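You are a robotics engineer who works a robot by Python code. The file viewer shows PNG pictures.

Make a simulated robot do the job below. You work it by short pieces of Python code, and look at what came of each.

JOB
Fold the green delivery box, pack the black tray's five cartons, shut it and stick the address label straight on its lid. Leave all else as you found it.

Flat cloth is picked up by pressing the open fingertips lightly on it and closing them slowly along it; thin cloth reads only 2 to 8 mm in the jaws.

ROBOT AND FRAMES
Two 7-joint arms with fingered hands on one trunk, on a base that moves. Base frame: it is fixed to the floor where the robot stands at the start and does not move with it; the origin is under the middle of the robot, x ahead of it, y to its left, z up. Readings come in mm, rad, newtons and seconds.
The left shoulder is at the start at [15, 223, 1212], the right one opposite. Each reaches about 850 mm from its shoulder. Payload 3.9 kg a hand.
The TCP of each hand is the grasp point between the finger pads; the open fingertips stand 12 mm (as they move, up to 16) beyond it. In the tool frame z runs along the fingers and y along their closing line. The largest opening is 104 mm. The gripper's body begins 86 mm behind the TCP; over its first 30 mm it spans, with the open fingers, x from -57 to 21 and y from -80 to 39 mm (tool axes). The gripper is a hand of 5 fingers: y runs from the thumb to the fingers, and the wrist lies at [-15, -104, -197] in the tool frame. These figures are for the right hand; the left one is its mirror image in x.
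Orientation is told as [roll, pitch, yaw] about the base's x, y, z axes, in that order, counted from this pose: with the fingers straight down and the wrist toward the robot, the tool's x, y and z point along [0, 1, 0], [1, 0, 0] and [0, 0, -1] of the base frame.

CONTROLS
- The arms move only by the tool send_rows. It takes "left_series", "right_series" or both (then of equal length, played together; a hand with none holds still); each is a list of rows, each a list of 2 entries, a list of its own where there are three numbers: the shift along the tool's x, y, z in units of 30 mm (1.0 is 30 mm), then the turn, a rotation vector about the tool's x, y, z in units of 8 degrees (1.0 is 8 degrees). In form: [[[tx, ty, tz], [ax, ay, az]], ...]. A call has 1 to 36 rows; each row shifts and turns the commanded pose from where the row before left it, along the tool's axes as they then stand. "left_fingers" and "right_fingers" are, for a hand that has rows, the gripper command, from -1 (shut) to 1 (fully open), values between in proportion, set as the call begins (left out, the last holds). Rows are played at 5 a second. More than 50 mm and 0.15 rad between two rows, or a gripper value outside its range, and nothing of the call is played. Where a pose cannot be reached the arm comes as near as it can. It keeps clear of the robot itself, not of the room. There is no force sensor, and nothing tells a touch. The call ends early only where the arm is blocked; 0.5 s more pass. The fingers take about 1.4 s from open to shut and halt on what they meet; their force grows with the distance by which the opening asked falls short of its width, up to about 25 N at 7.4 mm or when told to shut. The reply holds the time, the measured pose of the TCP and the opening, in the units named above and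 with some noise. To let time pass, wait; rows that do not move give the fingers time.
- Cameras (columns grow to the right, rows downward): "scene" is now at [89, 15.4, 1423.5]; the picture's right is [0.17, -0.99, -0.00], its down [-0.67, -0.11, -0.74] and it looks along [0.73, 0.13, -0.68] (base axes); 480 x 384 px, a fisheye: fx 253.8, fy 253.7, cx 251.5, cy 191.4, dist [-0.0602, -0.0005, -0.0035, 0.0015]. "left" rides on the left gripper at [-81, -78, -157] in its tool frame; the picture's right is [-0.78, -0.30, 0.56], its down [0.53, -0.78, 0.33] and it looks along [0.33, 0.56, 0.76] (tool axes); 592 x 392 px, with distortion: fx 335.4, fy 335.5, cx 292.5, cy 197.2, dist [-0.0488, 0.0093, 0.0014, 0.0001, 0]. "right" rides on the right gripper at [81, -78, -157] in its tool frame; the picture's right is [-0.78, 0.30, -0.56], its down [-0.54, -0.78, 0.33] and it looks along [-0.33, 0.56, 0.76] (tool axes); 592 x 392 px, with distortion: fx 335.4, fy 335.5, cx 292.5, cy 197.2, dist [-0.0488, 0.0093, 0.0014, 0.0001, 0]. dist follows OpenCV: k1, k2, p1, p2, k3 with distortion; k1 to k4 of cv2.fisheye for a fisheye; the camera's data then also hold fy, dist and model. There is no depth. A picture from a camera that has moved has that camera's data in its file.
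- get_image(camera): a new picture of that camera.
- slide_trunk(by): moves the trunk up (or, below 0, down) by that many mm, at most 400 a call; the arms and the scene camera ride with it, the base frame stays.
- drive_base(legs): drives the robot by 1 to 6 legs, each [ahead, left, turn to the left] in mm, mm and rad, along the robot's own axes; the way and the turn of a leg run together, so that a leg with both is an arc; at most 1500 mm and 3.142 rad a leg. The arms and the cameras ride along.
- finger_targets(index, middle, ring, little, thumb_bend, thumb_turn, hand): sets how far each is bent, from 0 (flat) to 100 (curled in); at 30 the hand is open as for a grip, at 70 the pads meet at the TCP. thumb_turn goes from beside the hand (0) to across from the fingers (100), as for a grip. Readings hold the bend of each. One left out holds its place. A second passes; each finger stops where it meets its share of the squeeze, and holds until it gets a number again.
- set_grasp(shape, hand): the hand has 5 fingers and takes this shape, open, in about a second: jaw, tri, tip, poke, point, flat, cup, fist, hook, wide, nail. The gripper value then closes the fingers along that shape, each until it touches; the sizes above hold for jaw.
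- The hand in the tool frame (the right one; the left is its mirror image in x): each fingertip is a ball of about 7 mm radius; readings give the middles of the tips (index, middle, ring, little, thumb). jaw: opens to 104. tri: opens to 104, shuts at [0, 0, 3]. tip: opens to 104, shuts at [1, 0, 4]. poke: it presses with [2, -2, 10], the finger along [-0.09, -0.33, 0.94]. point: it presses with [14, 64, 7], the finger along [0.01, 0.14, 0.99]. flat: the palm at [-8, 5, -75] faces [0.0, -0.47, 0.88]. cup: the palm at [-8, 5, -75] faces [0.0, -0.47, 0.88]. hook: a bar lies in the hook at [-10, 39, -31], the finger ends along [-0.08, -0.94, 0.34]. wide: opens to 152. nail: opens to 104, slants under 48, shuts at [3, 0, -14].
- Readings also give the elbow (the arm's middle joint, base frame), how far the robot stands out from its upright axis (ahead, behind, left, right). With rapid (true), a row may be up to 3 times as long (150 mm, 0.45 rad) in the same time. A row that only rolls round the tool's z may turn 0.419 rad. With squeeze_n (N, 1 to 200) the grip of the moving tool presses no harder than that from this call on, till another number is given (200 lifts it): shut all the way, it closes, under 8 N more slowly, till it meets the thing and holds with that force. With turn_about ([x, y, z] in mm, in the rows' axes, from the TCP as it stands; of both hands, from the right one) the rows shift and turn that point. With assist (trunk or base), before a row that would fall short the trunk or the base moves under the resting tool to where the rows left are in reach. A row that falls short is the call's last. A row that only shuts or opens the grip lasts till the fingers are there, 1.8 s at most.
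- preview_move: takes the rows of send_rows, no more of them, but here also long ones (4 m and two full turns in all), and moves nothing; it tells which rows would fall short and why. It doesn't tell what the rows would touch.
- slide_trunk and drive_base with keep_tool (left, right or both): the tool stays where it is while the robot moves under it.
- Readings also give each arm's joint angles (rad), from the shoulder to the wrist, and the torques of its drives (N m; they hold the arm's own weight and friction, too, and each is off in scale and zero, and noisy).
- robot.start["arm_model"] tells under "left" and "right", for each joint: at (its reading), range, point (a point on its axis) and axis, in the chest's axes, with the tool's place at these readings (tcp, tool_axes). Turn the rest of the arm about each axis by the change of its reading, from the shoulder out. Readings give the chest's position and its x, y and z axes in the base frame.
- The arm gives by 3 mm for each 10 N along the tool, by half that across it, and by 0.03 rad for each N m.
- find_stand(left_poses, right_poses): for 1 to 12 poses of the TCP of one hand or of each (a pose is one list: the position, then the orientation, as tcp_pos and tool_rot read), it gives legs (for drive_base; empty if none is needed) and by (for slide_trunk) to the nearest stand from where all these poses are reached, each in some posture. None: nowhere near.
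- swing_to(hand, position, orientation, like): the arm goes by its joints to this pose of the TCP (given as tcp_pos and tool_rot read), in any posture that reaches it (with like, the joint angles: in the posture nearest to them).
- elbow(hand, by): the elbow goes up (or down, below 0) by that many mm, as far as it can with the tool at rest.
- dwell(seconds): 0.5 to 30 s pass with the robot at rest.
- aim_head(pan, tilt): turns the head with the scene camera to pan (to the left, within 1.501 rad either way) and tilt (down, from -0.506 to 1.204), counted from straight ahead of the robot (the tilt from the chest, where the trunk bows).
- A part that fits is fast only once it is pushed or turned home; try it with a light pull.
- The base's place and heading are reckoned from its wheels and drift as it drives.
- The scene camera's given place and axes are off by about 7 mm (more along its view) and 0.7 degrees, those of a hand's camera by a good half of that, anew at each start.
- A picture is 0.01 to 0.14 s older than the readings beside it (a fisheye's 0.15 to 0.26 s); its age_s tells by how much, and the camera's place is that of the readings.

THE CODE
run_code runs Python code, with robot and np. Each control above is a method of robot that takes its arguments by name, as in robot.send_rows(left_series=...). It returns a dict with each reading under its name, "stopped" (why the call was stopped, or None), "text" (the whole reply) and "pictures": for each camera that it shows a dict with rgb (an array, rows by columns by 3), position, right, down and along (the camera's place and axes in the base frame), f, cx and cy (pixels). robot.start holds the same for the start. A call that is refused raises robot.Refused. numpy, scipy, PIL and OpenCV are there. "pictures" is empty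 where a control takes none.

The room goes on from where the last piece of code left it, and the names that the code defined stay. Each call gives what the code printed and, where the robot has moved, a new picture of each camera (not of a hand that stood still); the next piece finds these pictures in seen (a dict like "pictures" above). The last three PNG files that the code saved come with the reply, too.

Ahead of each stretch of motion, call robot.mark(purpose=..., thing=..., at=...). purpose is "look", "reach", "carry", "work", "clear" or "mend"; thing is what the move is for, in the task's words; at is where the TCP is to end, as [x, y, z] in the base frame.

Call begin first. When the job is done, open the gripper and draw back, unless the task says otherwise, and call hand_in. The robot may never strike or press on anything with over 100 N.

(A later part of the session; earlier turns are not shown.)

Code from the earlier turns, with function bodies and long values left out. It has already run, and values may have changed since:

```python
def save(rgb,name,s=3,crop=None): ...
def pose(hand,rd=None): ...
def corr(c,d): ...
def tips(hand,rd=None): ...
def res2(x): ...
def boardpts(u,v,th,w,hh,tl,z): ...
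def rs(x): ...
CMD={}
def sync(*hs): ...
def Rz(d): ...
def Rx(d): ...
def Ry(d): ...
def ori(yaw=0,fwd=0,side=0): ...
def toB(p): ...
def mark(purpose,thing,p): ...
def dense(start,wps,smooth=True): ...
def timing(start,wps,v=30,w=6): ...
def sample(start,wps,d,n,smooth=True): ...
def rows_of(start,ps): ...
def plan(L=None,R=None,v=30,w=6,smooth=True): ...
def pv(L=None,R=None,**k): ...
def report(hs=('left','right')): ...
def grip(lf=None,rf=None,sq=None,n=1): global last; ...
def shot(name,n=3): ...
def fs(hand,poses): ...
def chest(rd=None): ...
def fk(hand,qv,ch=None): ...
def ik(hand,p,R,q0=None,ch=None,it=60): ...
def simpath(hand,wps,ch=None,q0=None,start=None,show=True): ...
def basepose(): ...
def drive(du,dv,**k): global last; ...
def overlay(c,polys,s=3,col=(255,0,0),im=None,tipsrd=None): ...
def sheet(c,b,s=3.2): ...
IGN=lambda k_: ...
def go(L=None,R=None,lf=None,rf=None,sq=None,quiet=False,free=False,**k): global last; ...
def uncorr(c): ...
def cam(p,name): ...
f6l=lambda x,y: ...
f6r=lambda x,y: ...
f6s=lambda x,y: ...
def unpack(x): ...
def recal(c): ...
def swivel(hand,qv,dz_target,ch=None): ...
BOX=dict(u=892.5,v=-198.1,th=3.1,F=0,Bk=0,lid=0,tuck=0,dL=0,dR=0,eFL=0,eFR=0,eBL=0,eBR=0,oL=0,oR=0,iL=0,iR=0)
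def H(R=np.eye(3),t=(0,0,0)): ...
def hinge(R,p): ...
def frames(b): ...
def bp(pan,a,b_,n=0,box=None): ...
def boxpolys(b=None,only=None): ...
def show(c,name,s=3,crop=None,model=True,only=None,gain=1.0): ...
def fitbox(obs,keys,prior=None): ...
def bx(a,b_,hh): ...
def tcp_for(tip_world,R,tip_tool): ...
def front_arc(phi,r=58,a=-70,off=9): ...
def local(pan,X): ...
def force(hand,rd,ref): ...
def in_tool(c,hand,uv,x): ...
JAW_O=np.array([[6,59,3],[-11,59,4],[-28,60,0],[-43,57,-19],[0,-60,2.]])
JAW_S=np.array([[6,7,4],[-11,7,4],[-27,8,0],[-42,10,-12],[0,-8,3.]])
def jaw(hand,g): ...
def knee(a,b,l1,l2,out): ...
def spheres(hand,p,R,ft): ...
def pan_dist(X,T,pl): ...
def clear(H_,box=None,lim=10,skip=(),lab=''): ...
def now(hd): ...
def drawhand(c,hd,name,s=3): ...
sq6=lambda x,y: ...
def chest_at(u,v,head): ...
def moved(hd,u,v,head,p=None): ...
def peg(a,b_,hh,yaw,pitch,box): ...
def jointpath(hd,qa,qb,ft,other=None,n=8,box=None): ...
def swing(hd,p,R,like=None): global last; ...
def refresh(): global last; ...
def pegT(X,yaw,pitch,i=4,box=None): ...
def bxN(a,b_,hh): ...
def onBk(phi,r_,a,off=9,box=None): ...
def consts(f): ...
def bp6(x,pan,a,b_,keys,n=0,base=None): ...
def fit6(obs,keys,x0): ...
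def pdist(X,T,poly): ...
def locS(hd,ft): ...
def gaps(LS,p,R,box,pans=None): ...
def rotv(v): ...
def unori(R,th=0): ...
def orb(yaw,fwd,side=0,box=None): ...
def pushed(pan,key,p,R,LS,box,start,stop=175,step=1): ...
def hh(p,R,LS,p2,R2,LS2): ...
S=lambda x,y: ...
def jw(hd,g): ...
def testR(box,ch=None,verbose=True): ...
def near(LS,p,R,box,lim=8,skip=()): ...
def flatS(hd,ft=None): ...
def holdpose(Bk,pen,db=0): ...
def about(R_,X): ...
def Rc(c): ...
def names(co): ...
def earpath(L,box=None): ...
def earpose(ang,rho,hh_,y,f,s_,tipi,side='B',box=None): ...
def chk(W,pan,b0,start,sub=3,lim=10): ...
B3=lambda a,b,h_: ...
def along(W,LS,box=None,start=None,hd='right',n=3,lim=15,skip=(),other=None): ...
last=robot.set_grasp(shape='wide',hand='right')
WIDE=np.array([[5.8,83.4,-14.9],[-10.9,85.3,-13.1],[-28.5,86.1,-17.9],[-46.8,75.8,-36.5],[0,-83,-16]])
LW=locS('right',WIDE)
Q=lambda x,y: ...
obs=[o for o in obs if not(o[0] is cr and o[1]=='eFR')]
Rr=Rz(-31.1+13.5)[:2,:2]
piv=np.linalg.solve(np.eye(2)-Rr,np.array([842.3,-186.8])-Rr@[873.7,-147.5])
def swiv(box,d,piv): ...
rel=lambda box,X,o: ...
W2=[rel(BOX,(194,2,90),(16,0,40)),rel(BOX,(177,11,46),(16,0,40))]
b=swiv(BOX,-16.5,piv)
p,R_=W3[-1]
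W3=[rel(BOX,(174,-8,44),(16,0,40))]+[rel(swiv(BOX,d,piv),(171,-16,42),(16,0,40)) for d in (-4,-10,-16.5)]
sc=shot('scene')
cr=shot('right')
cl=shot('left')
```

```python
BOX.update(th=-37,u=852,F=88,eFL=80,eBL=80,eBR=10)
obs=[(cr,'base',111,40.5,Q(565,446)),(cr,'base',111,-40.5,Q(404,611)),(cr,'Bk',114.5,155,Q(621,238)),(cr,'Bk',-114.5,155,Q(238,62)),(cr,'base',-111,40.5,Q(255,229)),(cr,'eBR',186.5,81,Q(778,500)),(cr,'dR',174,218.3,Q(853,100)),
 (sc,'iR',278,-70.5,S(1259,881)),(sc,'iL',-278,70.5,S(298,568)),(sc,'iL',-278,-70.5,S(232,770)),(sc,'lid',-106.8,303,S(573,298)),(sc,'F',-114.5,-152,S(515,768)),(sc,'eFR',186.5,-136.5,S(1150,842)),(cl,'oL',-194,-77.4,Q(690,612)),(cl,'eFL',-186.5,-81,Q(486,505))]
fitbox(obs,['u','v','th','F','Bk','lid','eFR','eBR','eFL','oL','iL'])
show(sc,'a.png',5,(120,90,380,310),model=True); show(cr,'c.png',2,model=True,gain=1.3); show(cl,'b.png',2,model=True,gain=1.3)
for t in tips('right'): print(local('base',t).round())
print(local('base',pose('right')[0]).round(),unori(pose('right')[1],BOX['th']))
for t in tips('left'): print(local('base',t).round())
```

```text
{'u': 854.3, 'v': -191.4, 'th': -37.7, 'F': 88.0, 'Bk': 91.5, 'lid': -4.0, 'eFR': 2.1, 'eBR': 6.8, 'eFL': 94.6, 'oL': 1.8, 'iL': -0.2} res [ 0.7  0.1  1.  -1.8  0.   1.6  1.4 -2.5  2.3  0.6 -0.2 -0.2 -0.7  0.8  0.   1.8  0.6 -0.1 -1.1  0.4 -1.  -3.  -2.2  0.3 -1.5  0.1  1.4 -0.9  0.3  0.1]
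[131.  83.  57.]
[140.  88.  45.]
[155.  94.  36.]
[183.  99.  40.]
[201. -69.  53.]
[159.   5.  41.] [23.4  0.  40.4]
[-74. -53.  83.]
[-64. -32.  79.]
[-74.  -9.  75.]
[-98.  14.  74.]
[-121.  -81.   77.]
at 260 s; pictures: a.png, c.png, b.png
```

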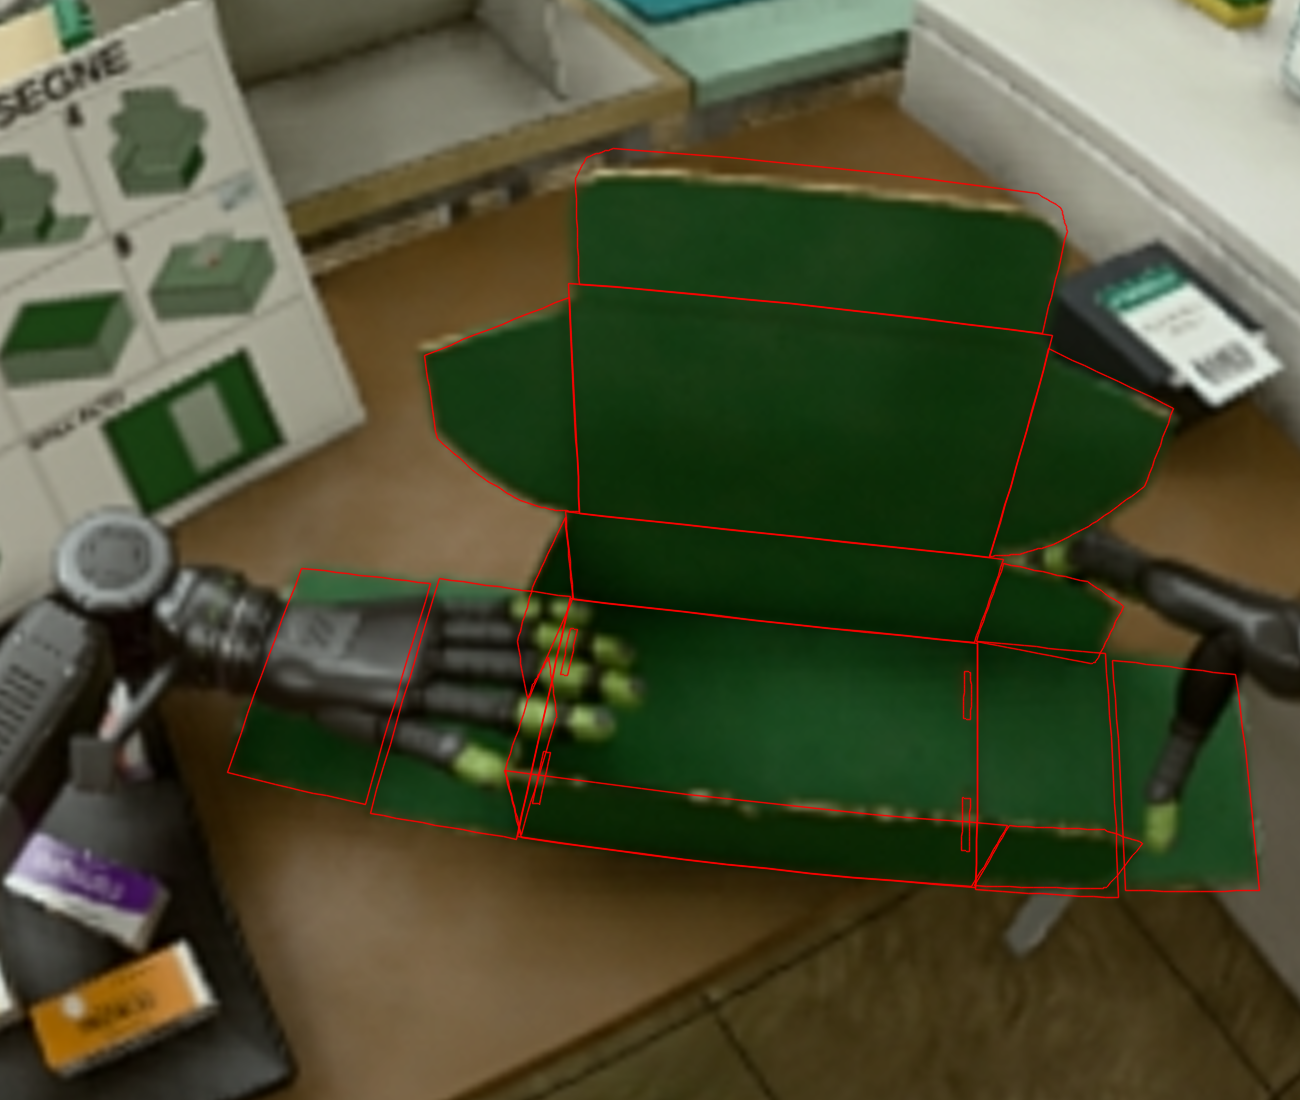

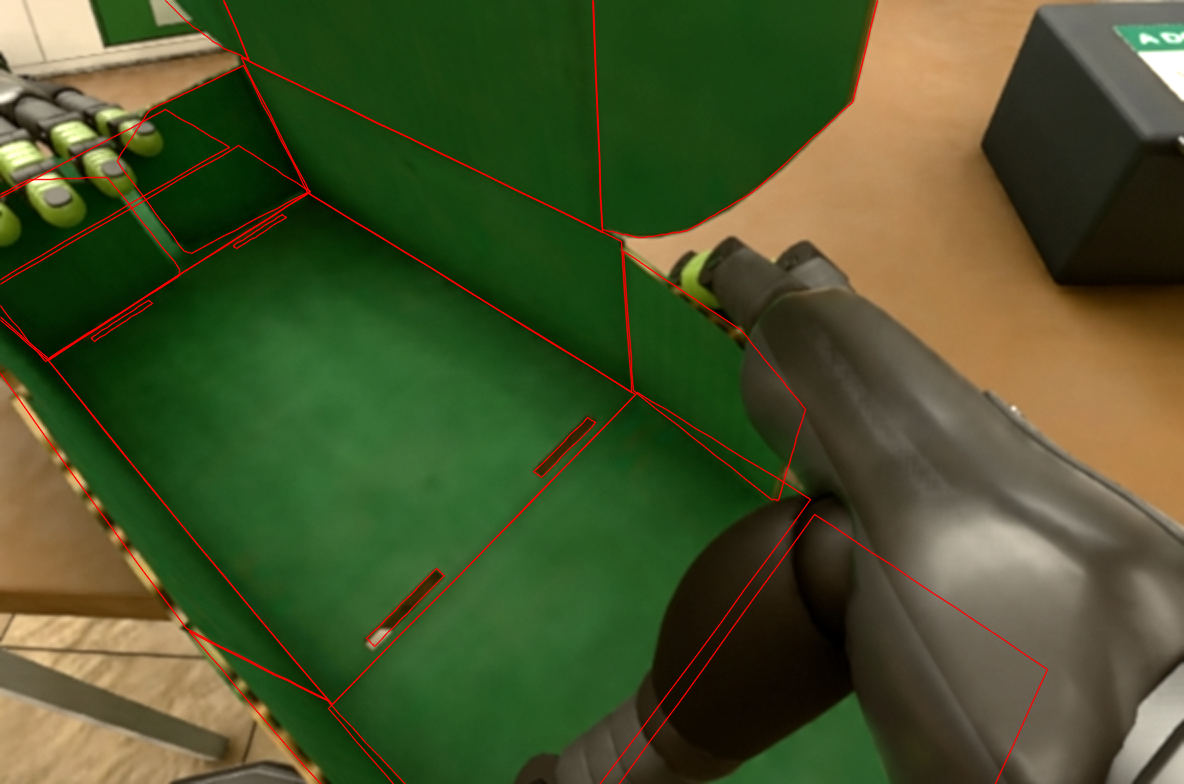

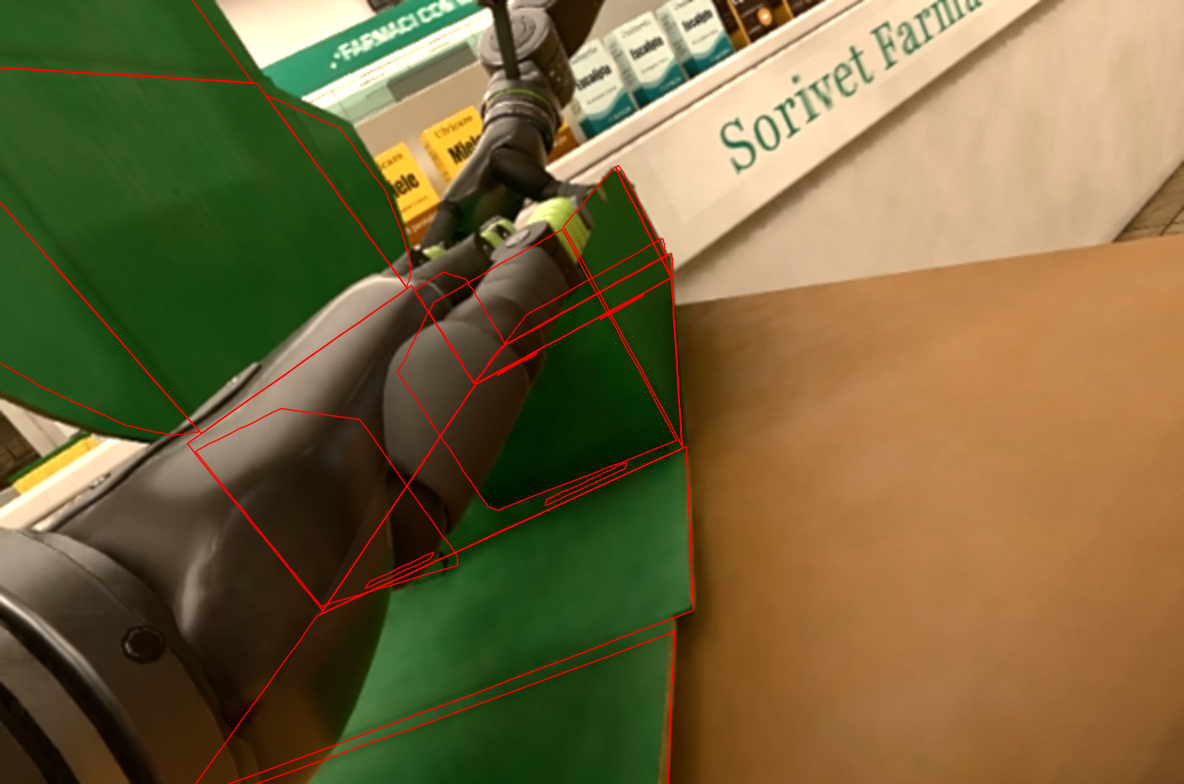

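```python
WIDE=np.array(last['right_fingertips']); LW=locS('right',WIDE)
def wide(g):
    w_=76*(g+1); t=np.zeros((5,3))
    for i in range(5):
        ys=[abs(JAW_S[i,1]),(abs(JAW_S[i,1])+abs(JAW_O[i,1]))/2,abs(JAW_O[i,1]),abs(WIDE[i,1])]; ws=[0,52,104,152]
        zs=[JAW_S[i,2],(JAW_S[i,2]+JAW_O[i,2])/2+4,JAW_O[i,2],WIDE[i,2]]
        t[i]=[np.interp(w_,ws,[JAW_S[i,0],JAW_S[i,0],JAW_O[i,0],WIDE[i,0]]),np.interp(w_,ws,ys)*(1 if i<4 else -1),np.interp(w_,ws,zs)]
    return t
BOX['eBL']=80
SQ=[((166,-2,43),(16,0,46),1),((166,-7,43),(7,0,50),1),((152,-3,43),(0,0,50),1),((150,0,48),(0,0,50),.3),((148,0,52),(0,0,50),-.5),((115,0,52),(0,0,50),-.5),((96,0,52),(0,0,50),-.5),((84,0,52),(0,0,50),-.1),((78,0,52),(0,0,50),0)]
for X,o,g in SQ:
    p,R_=rel(BOX,X,o); t=wide(g); LS=locS('right',t)
    aB=pushed('eBR','eBR',p,R_,LS,BOX,0); aF=pushed('eFR','eFR',p,R_,LS,BOX,0)
    print(X,g,'I',local('base',p+R_@t[0]).round(),'T',local('base',p+R_@t[4]).round(),aB,aF,near(LS,p,R_,BOX,12,skip=('eBR','eFR')))
simpath('right',[rel(BOX,X,o) for X,o,g in SQ],q0=np.array(last['right_joint angles']));
```

```text
(166, -2, 43) 1 I [150.  79.  58.] T [199. -80.  54.] (9, 'Id', [164, 149, -8]) (0, None, None) {}
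(166, -7, 43) 1 I [164.  76.  58.] T [187. -89.  53.] (11, 'Id', [175, 144, -7]) (0, None, None) {}
(152, -3, 43) 1 I [160.  80.  58.] T [163. -87.  53.] (11, 'Id', [173, 147, -8]) (11, 'Td', [179, -144, -9]) {}
(150, 0, 48) 0.3 I [144.  56.  50.] T [148. -57.  46.] (46, 'Itip', [148, 127, -8]) (44, 'Ttip', [153, -122, -8]) {}
(148, 0, 52) -0.5 I [139.  26.  52.] T [144. -27.  48.] (72, 'Itip', [169, 130, -7]) (69, 'Ttip', [172, -123, -8]) {}
(115, 0, 52) -0.5 I [106.  26.  52.] T [111. -27.  48.] (109, 'Itip', [163, 130, -7]) (104, 'Ttip', [165, -123, -8]) {}
(96, 0, 52) -0.5 I [87. 26. 52.] T [ 92. -27.  48.] (128, 'Itip', [170, 130, -7]) (123, 'Ttip', [170, -123, -8]) {}
(84, 0, 52) -0.1 I [75. 41. 53.] T [ 80. -42.  49.] (149, 'Itip', [165, 130, -8]) (144, 'Ttip', [163, -124, -8]) {}
(78, 0, 52) 0 I [70. 45. 53.] T [ 75. -46.  49.] (155, 'Itip', [168, 130, -7]) (151, 'Ttip', [165, -124, -7]) {}
right [ 984.3 -294.6  865. ] err 0/0 worst 0 elbow [1105. -706. 1149.] wrist [1087. -448.  991.] q [1.03, 1.3, -1.64, 1.86, 2.42, -0.21, -0.28]
right [ 981.3 -298.5  865. ] err 0/0 worst 0 elbow [1099. -725. 1141.] wrist [1066. -470.  980.] q [0.82, 1.34, -1.48, 1.94, 2.55, -0.05, -0.35]
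right [ 972.6 -286.8  865. ] err 0/0 worst 0 elbow [1104. -711. 1147.] wrist [1036. -468.  980.] q [1.01, 1.31, -1.73, 2.02, 2.61, 0.18, -0.33]
right [ 972.9 -283.2  870. ] err 0/0 worst 0 elbow [1105. -709. 1151.] wrist [1036. -464.  985.] q [1.06, 1.31, -1.76, 2.02, 2.66, 0.18, -0.36]
right [ 971.3 -282.   874. ] err 0/0 worst 0 elbow [1106. -707. 1154.] wrist [1035. -463.  989.] q [1.1, 1.31, -1.79, 2.03, 2.69, 0.19, -0.38]
right [ 945.2 -261.8  874. ] err 0/0 worst 0 elbow [1111. -680. 1148.] wrist [1008. -443.  989.] q [1.17, 1.23, -1.87, 2.06, 2.78, 0.29, -0.44]
right [ 930.2 -250.1  874. ] err 0/0 worst 0 elbow [1112. -663. 1144.] wrist [ 993. -431.  989.] q [1.19, 1.17, -1.89, 2.07, 2.82, 0.35, -0.46]
right [ 920.7 -242.8  874. ] err 0/0 worst 0 elbow [1113. -651. 1143.] wrist [ 984. -424.  989.] q [1.21, 1.14, -1.92, 2.07, 2.83, 0.39, -0.46]
right [ 915.9 -239.1  874. ] err 0/0 worst 0 elbow [1113. -645. 1143.] wrist [ 979. -420.  989.] q [1.23, 1.12, -1.93, 2.07, 2.83, 0.41, -0.45]
at 260 s; pictures: none, as the robot has not moved
```

```python
W=[rel(BOX,(167,2,43),(15,0,46)),rel(BOX,(168,-6,43),(7,0,50)),rel(BOX,(154,-3,43),(0,0,50))]
along(W,LW,BOX,n=2,lim=10)
pv(R=W,v=12,w=5)
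mark('reach','both right ears of the green delivery box',W[-1][0])
go(R=W,v=12,w=5)
sc=shot('scene'); show(sc,'a.png',5,(120,90,380,310),model=True)
cr=shot('right'); show(cr,'c.png',2,model=True,gain=1.3)
```

```text
* [160.   7.  42.] {'eBR': (2.3, 'Id'), 'eFR': (9.4, 'Ttip'), 'dR': (9.6, 'Ip')} 
  [163.   4.  42.] {'eBR': (2.5, 'Id'), 'eFR': (6.1, 'Ttip')} 
* [167.   2.  43.] {'eBR': (2.6, 'Id'), 'eFR': (3.9, 'Ttip')} 
  [167.  -2.  43.] {'eBR': (0.1, 'Id'), 'eFR': (2.1, 'Ttip')} 
* [168.  -6.  43.] {'eBR': (-2.7, 'Id'), 'eFR': (2.7, 'Td')} 
  [161.  -5.  43.] {'eBR': (-2.6, 'Id'), 'eFR': (-4.0, 'Td')} 
* [154.  -3.  43.] {'eBR': (-2.5, 'Id'), 'eFR': (-7.1, 'Td')} 
7 rows: ['every row is in reach']
right at [ 974.1 -289.4  863.7] err [-0.1 -1.4 -1.3] rot err [0.  0.1 0.1] w 151.7 elbow [1104.3 -715.2 1146.9] tq [11.57, 4.18, 8.75, 3.91, -0.23, 0.08, 0.22]
at 262 s; pictures: scene, right, left, a.png, c.png
```

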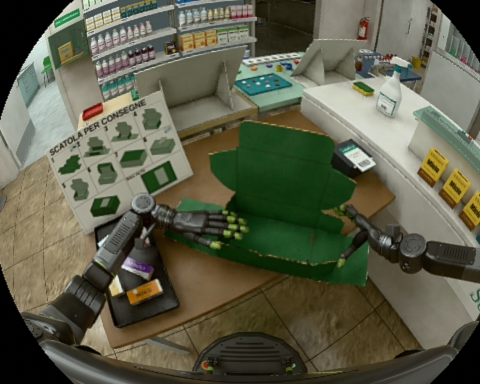

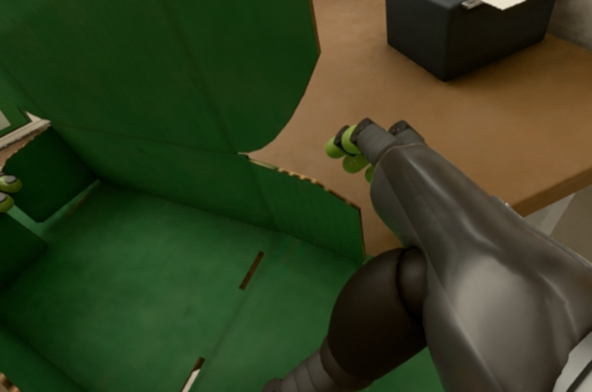

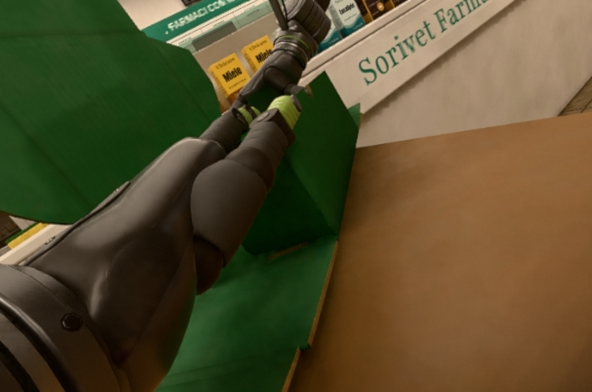

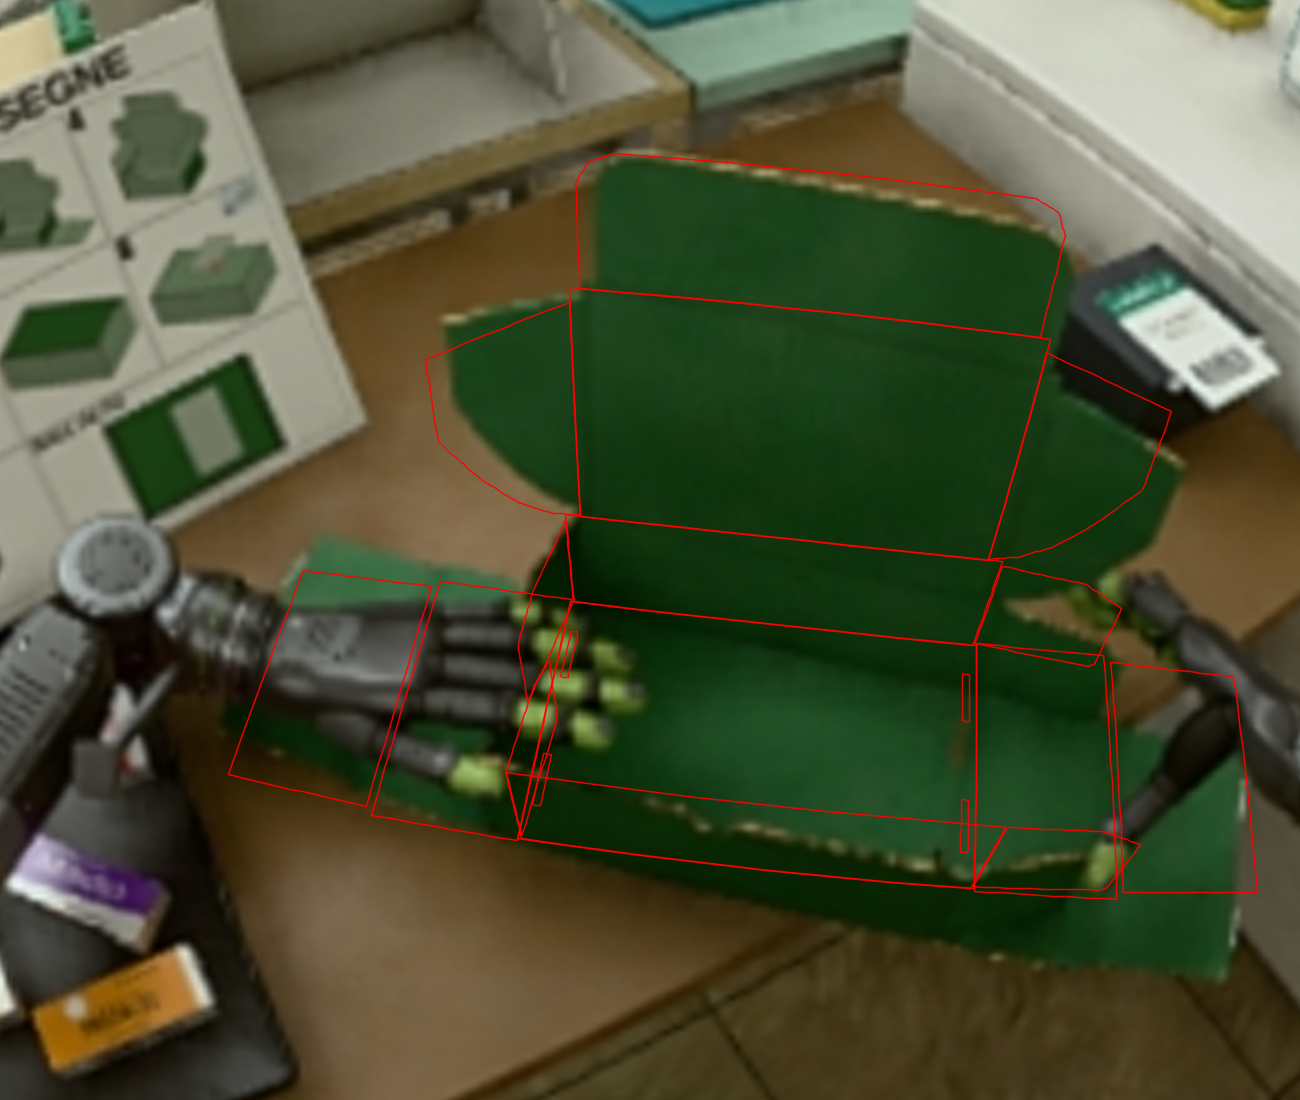

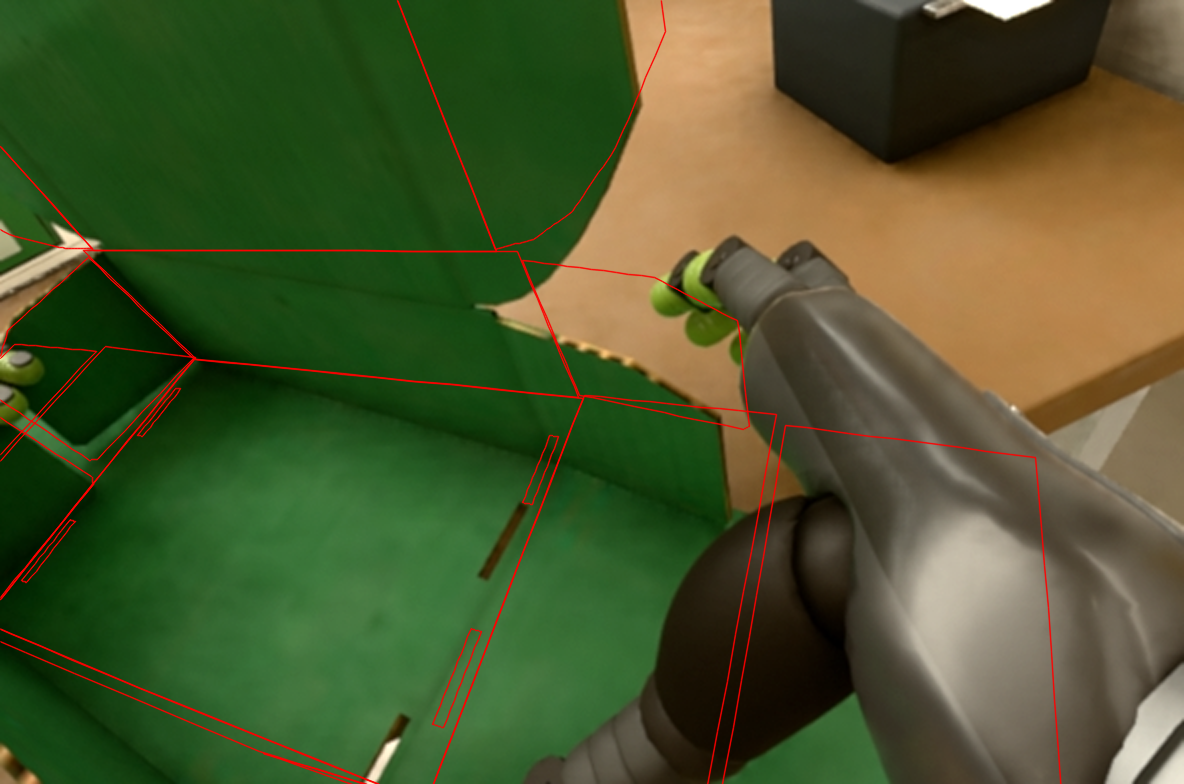

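```python
BOX.update(th=-45,u=842,v=-205,eFR=30,eBR=0)
obs=[(cr,'base',111,40.5,Q(505,540)),(cr,'Bk',114.5,155,Q(497,313)),(cr,'Bk',-114.5,155,Q(100,245)),(cr,'eBR',186.5,81,Q(730,521)),(cr,'eBR',186.5,136.5,Q(721,415)),(cr,'dR',174,218.3,Q(640,103)),(cr,'base',111,-25,Q(404,717)),(cr,'eBL',-186.5,81,Q(80,445)),
 (sc,'iR',278,-70.5,S(1226,978)),(sc,'iL',-278,70.5,S(317,538)),(sc,'lid',-106.8,303,S(596,285)),(sc,'F',114.5,-152,S(968,876)),(sc,'eFR',162,-150.5,S(1062,855))]
fitbox(obs,['u','v','th','F','Bk','lid','eFR','eBR','eBL'])
cl=shot('left')
show(sc,'a.png',12,(290,225,380,295),model=True,gain=1.6); show(cr,'c.png',2,model=True,gain=1.3); show(cl,'b.png',2,model=True,gain=1.3)
for t in tips('right'): print(local('base',t).round(),local('eFR',t).round())
print(local('base',pose('right')[0]).round(),unori(pose('right')[1],BOX['th']))
for t in tips('left'): print(local('base',t).round())
```

```text
{'u': 839.0, 'v': -199.0, 'th': -46.0, 'F': 92.0, 'Bk': 87.3, 'lid': -2.3, 'eFR': 25.0, 'eBR': 4.6, 'eBL': 79.4} res [ 0.4 -0.1 -2.  -1.4 -0.5 -1.6  1.1  0.5 -0.6 -0.3  1.   1.6  1.  -0.4 -1.   0.9  0.7  1.3  1.2  0.5 -1.5 -2.2 -0.9 -0.3 -0.6  0.2]
[154. 118.  55.] [ 232. -138.  157.]
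[163. 120.  43.] [ 240. -125.  155.]
[177. 122.  32.] [ 254. -114.  152.]
[206. 119.  30.] [ 279. -113.  137.]
[185. -47.  51.] [ 190. -128.   -5.]
[159.  34.  42.] [ 8.4 -0.1 50.1]
[-62. -47.  79.]
[-52. -23.  77.]
[-67.  -3.  73.]
[-93.  16.  66.]
[-102.  -85.   74.]
at 262 s; pictures: a.png, c.png, b.png
```

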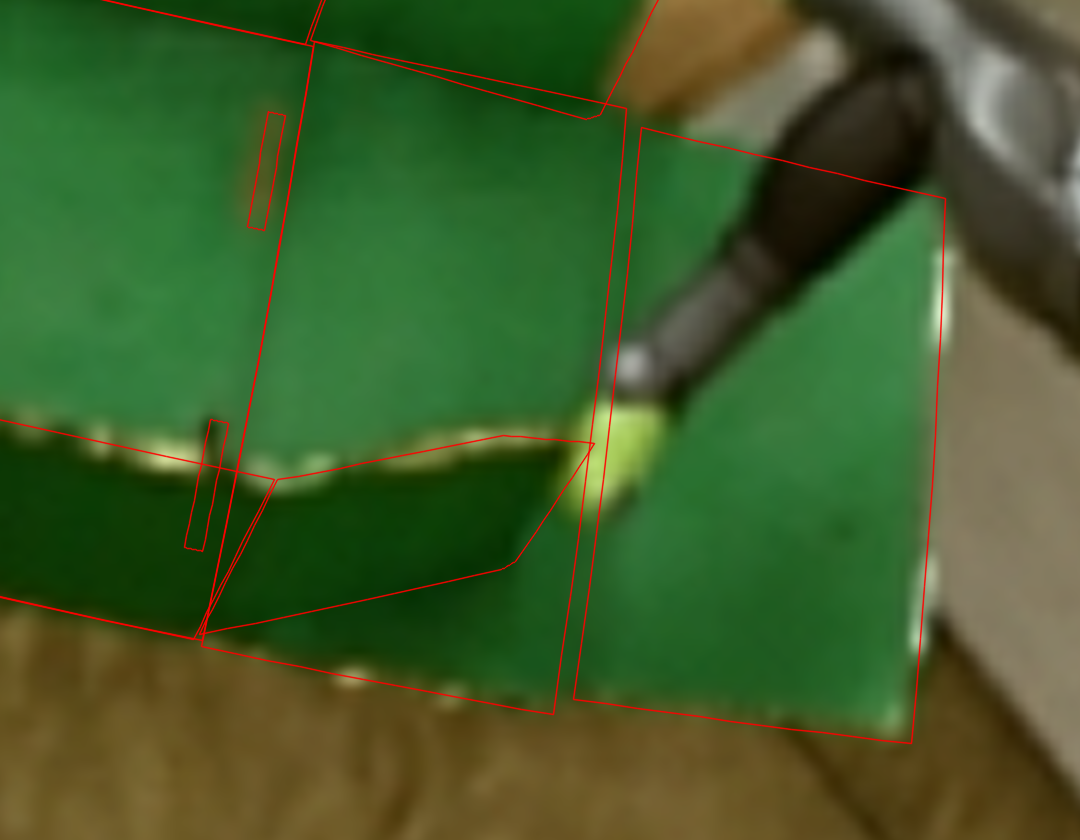

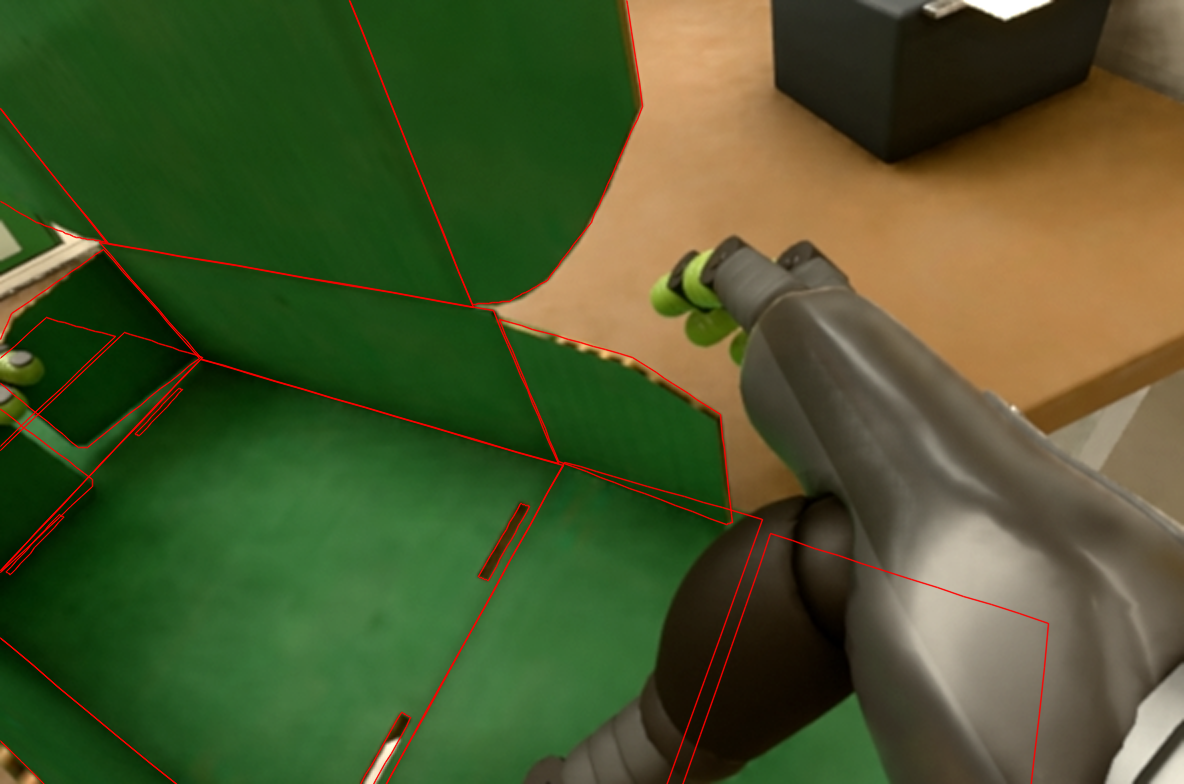

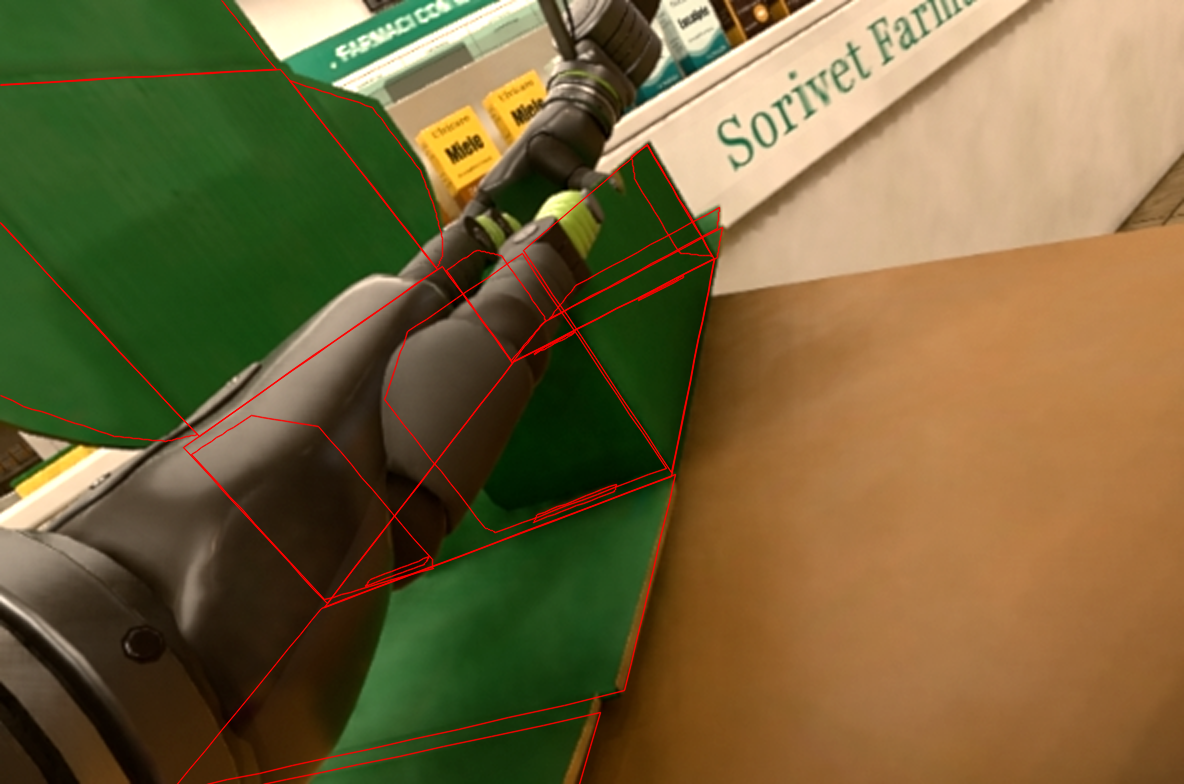

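```python
report()
print(local('base',pose('left')[0]).round(),unori(pose('left')[1],BOX['th']),last['left_fingertips'],{k:last[k] for k in last if 'bend' in k})
def pivot(b0,b1):
    Rr=Rz(b1['th']-b0['th'])[:2,:2]; return np.linalg.solve(np.eye(2)-Rr,np.array([b1['u'],b1['v']])-Rr@[b0['u'],b0['v']])
pv2=pivot(dict(u=873.7,v=-147.5,th=-13.5),dict(u=854.3,v=-191.4,th=-37.7)); print(pv2,local('base',np.r_[pv2,822]))
pv2=bx(-105,10,0)[:2]
p0,R0=CMD['right']
for d,ang,rho,g in((6,24,70,.45),(11,45,65,-.1)):
    b=swiv(BOX,d,pv2); b['eFR']=ang
    X=bp('eFR',114.5+rho,-126,-7.5,b); t=wide(g); p=tcp_for(X,R0,t[4]); LS=locS('right',t)
    print(d,p.round(),(p-p0).round(),(np.linalg.inv(frames(b)['base'])@np.r_[p,1]).round(),pushed('eBR','eBR',p,R0,LS,b,0),pushed('eFR','eFR',p,R0,LS,b,0),b['u'],b['v'])
```

```text
left at [ 717.4 -149.3  819.5] err [0.1 0.7 1.6] rot err [-0.3 -0.8  0.3] w 96.0 elbow [ 359.3 -210.3  951.7] tq [9.43, 4.26, 1.75, 3.11, -0.15, 0.09, 0.05]
right at [ 974.1 -289.4  863.7] err [-0.1 -1.4 -1.3] rot err [0.  0.1 0.1] w 151.7 elbow [1104.3 -715.2 1146.9] tq [11.57, 4.18, 8.75, 3.91, -0.23, 0.08, 0.22]
[-120.  -53.   -2.] [-77.   38.8  -9.3] [[-11.7, 96.1, -25.2], [11.2, 106.6, -17.9], [33.3, 96.6, -24.4], [55.5, 75.9, -36.1], [-43.8, 56.3, -46.1]] {'left_bend': [0.0, 0.0, 0.0, 0.0, 70.0, 0.0], 'right_bend': [14.0, 16.0, 13.0, 0.0, 0.0, 100.0]}
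[ 761.6 -124.2] [-107.6   -3.7    0. ]
6 [ 991. -299.  871.] [ 17. -11.   6.] [179.  10.  49.   1.] (15, 'Id', [184, 140, -7]) (25, 'Ttip', [185, -126, -7]) 847.250591942915 -191.7043402402877
11 [ 999. -277.  874.] [25. 11.  9.] [172.   8.  52.   1.] (38, 'Itip', [172, 127, -8]) (46, 'Ttip', [180, -126, -8]) 853.5176799986385 -184.9670132658513
at 262 s; pictures: none, as the robot has not moved
```

```python
pT=np.array([996.,-275,872.])
mark('work','both right ears of the green delivery box',pT)
go(R=[(pT,R0,9)],rf=-0.1)
print(last['right_fingertips'],last['right_width'])
BOX.update(swiv(BOX,11,pv2)); BOX.update(eFR=46,eBR=42)
sc=shot('scene'); show(sc,'a.png',5,(120,90,380,310),model=True)
cr=shot('right'); show(cr,'c.png',2,model=True,gain=1.3); report()
```

```text
right at [ 995.1 -275.6  870.2] err [-0.9 -0.6 -1.8] rot err [ 0.   0.2 -0.1] w 113.2 elbow [1105.8 -704.3 1160.1] tq [11.56, 4.82, 8.54, 2.4, -0.3, 0.16, -0.03]
[[5.8, 45.8, 3.9], [-11.1, 42.2, 4.3], [-26.8, 45.7, 0.3], [-42.6, 44.3, -13.2], [0.5, -82.6, -14.9]] 113.2
left at [ 716.3 -150.   817.4] err [-1.   0.  -0.5] rot err [-0.  -0.2  0.2] w 96.0 elbow [ 360.4 -209.1  949.3] tq [11.95, 4.39, 2.96, 3.48, 0.51, 0.12, 0.1]
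right at [ 995.1 -275.6  870.2] err [-0.9 -0.6 -1.8] rot err [ 0.   0.2 -0.1] w 113.2 elbow [1105.8 -704.3 1160.1] tq [11.56, 4.82, 8.54, 2.4, -0.3, 0.16, -0.03]
at 265 s; pictures: scene, right, a.png, c.png
```

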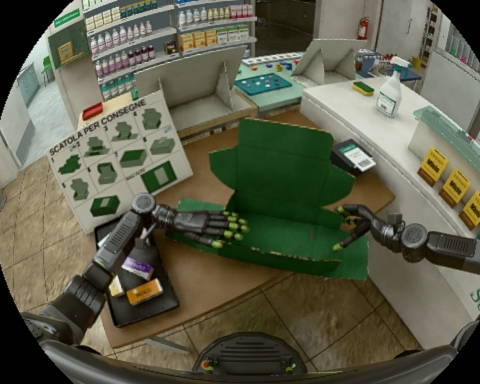

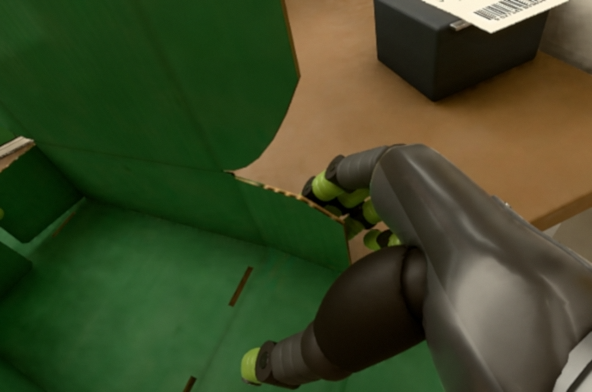

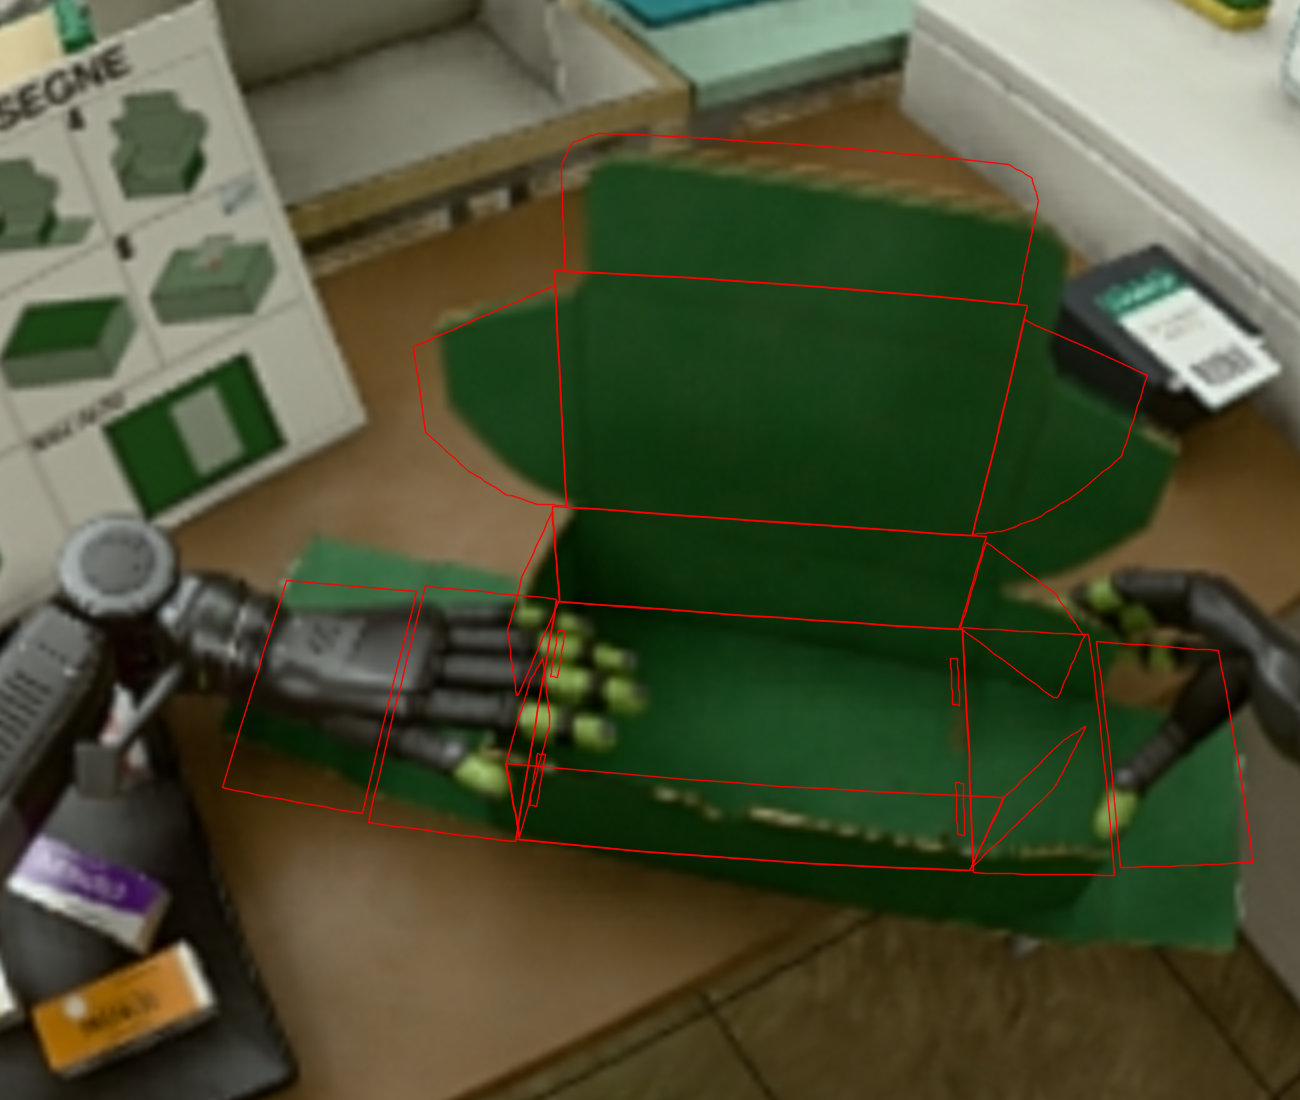

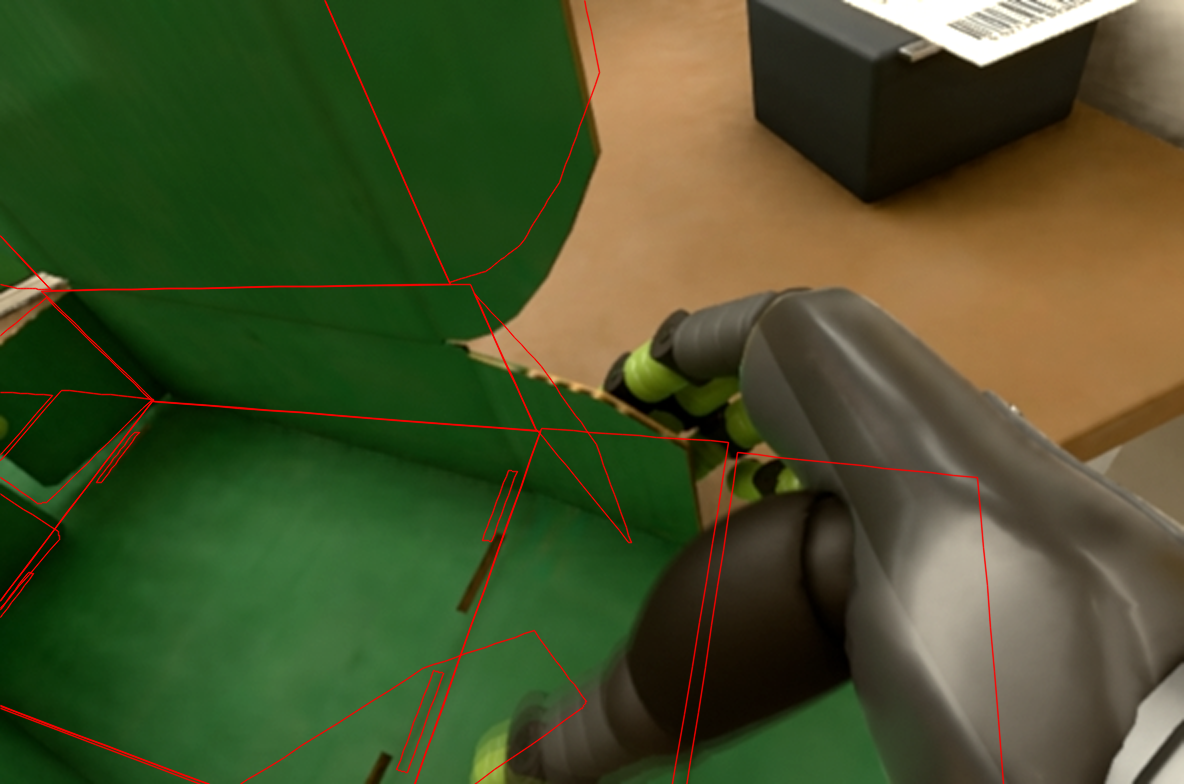

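```python
sc=shot('scene'); cr=shot('right'); cl=shot('left')
BOX.update(th=-43,u=845,v=-195,eFR=10,eBR=5,F=90,Bk=88)
save(sc['rgb'],'a.png',5,(120,90,380,310)); show(cr,'c.png',2,model=False,gain=1.3); show(cl,'b.png',2,model=False,gain=1.3)
```

```text
at 266 s; pictures: a.png, c.png, b.png
```

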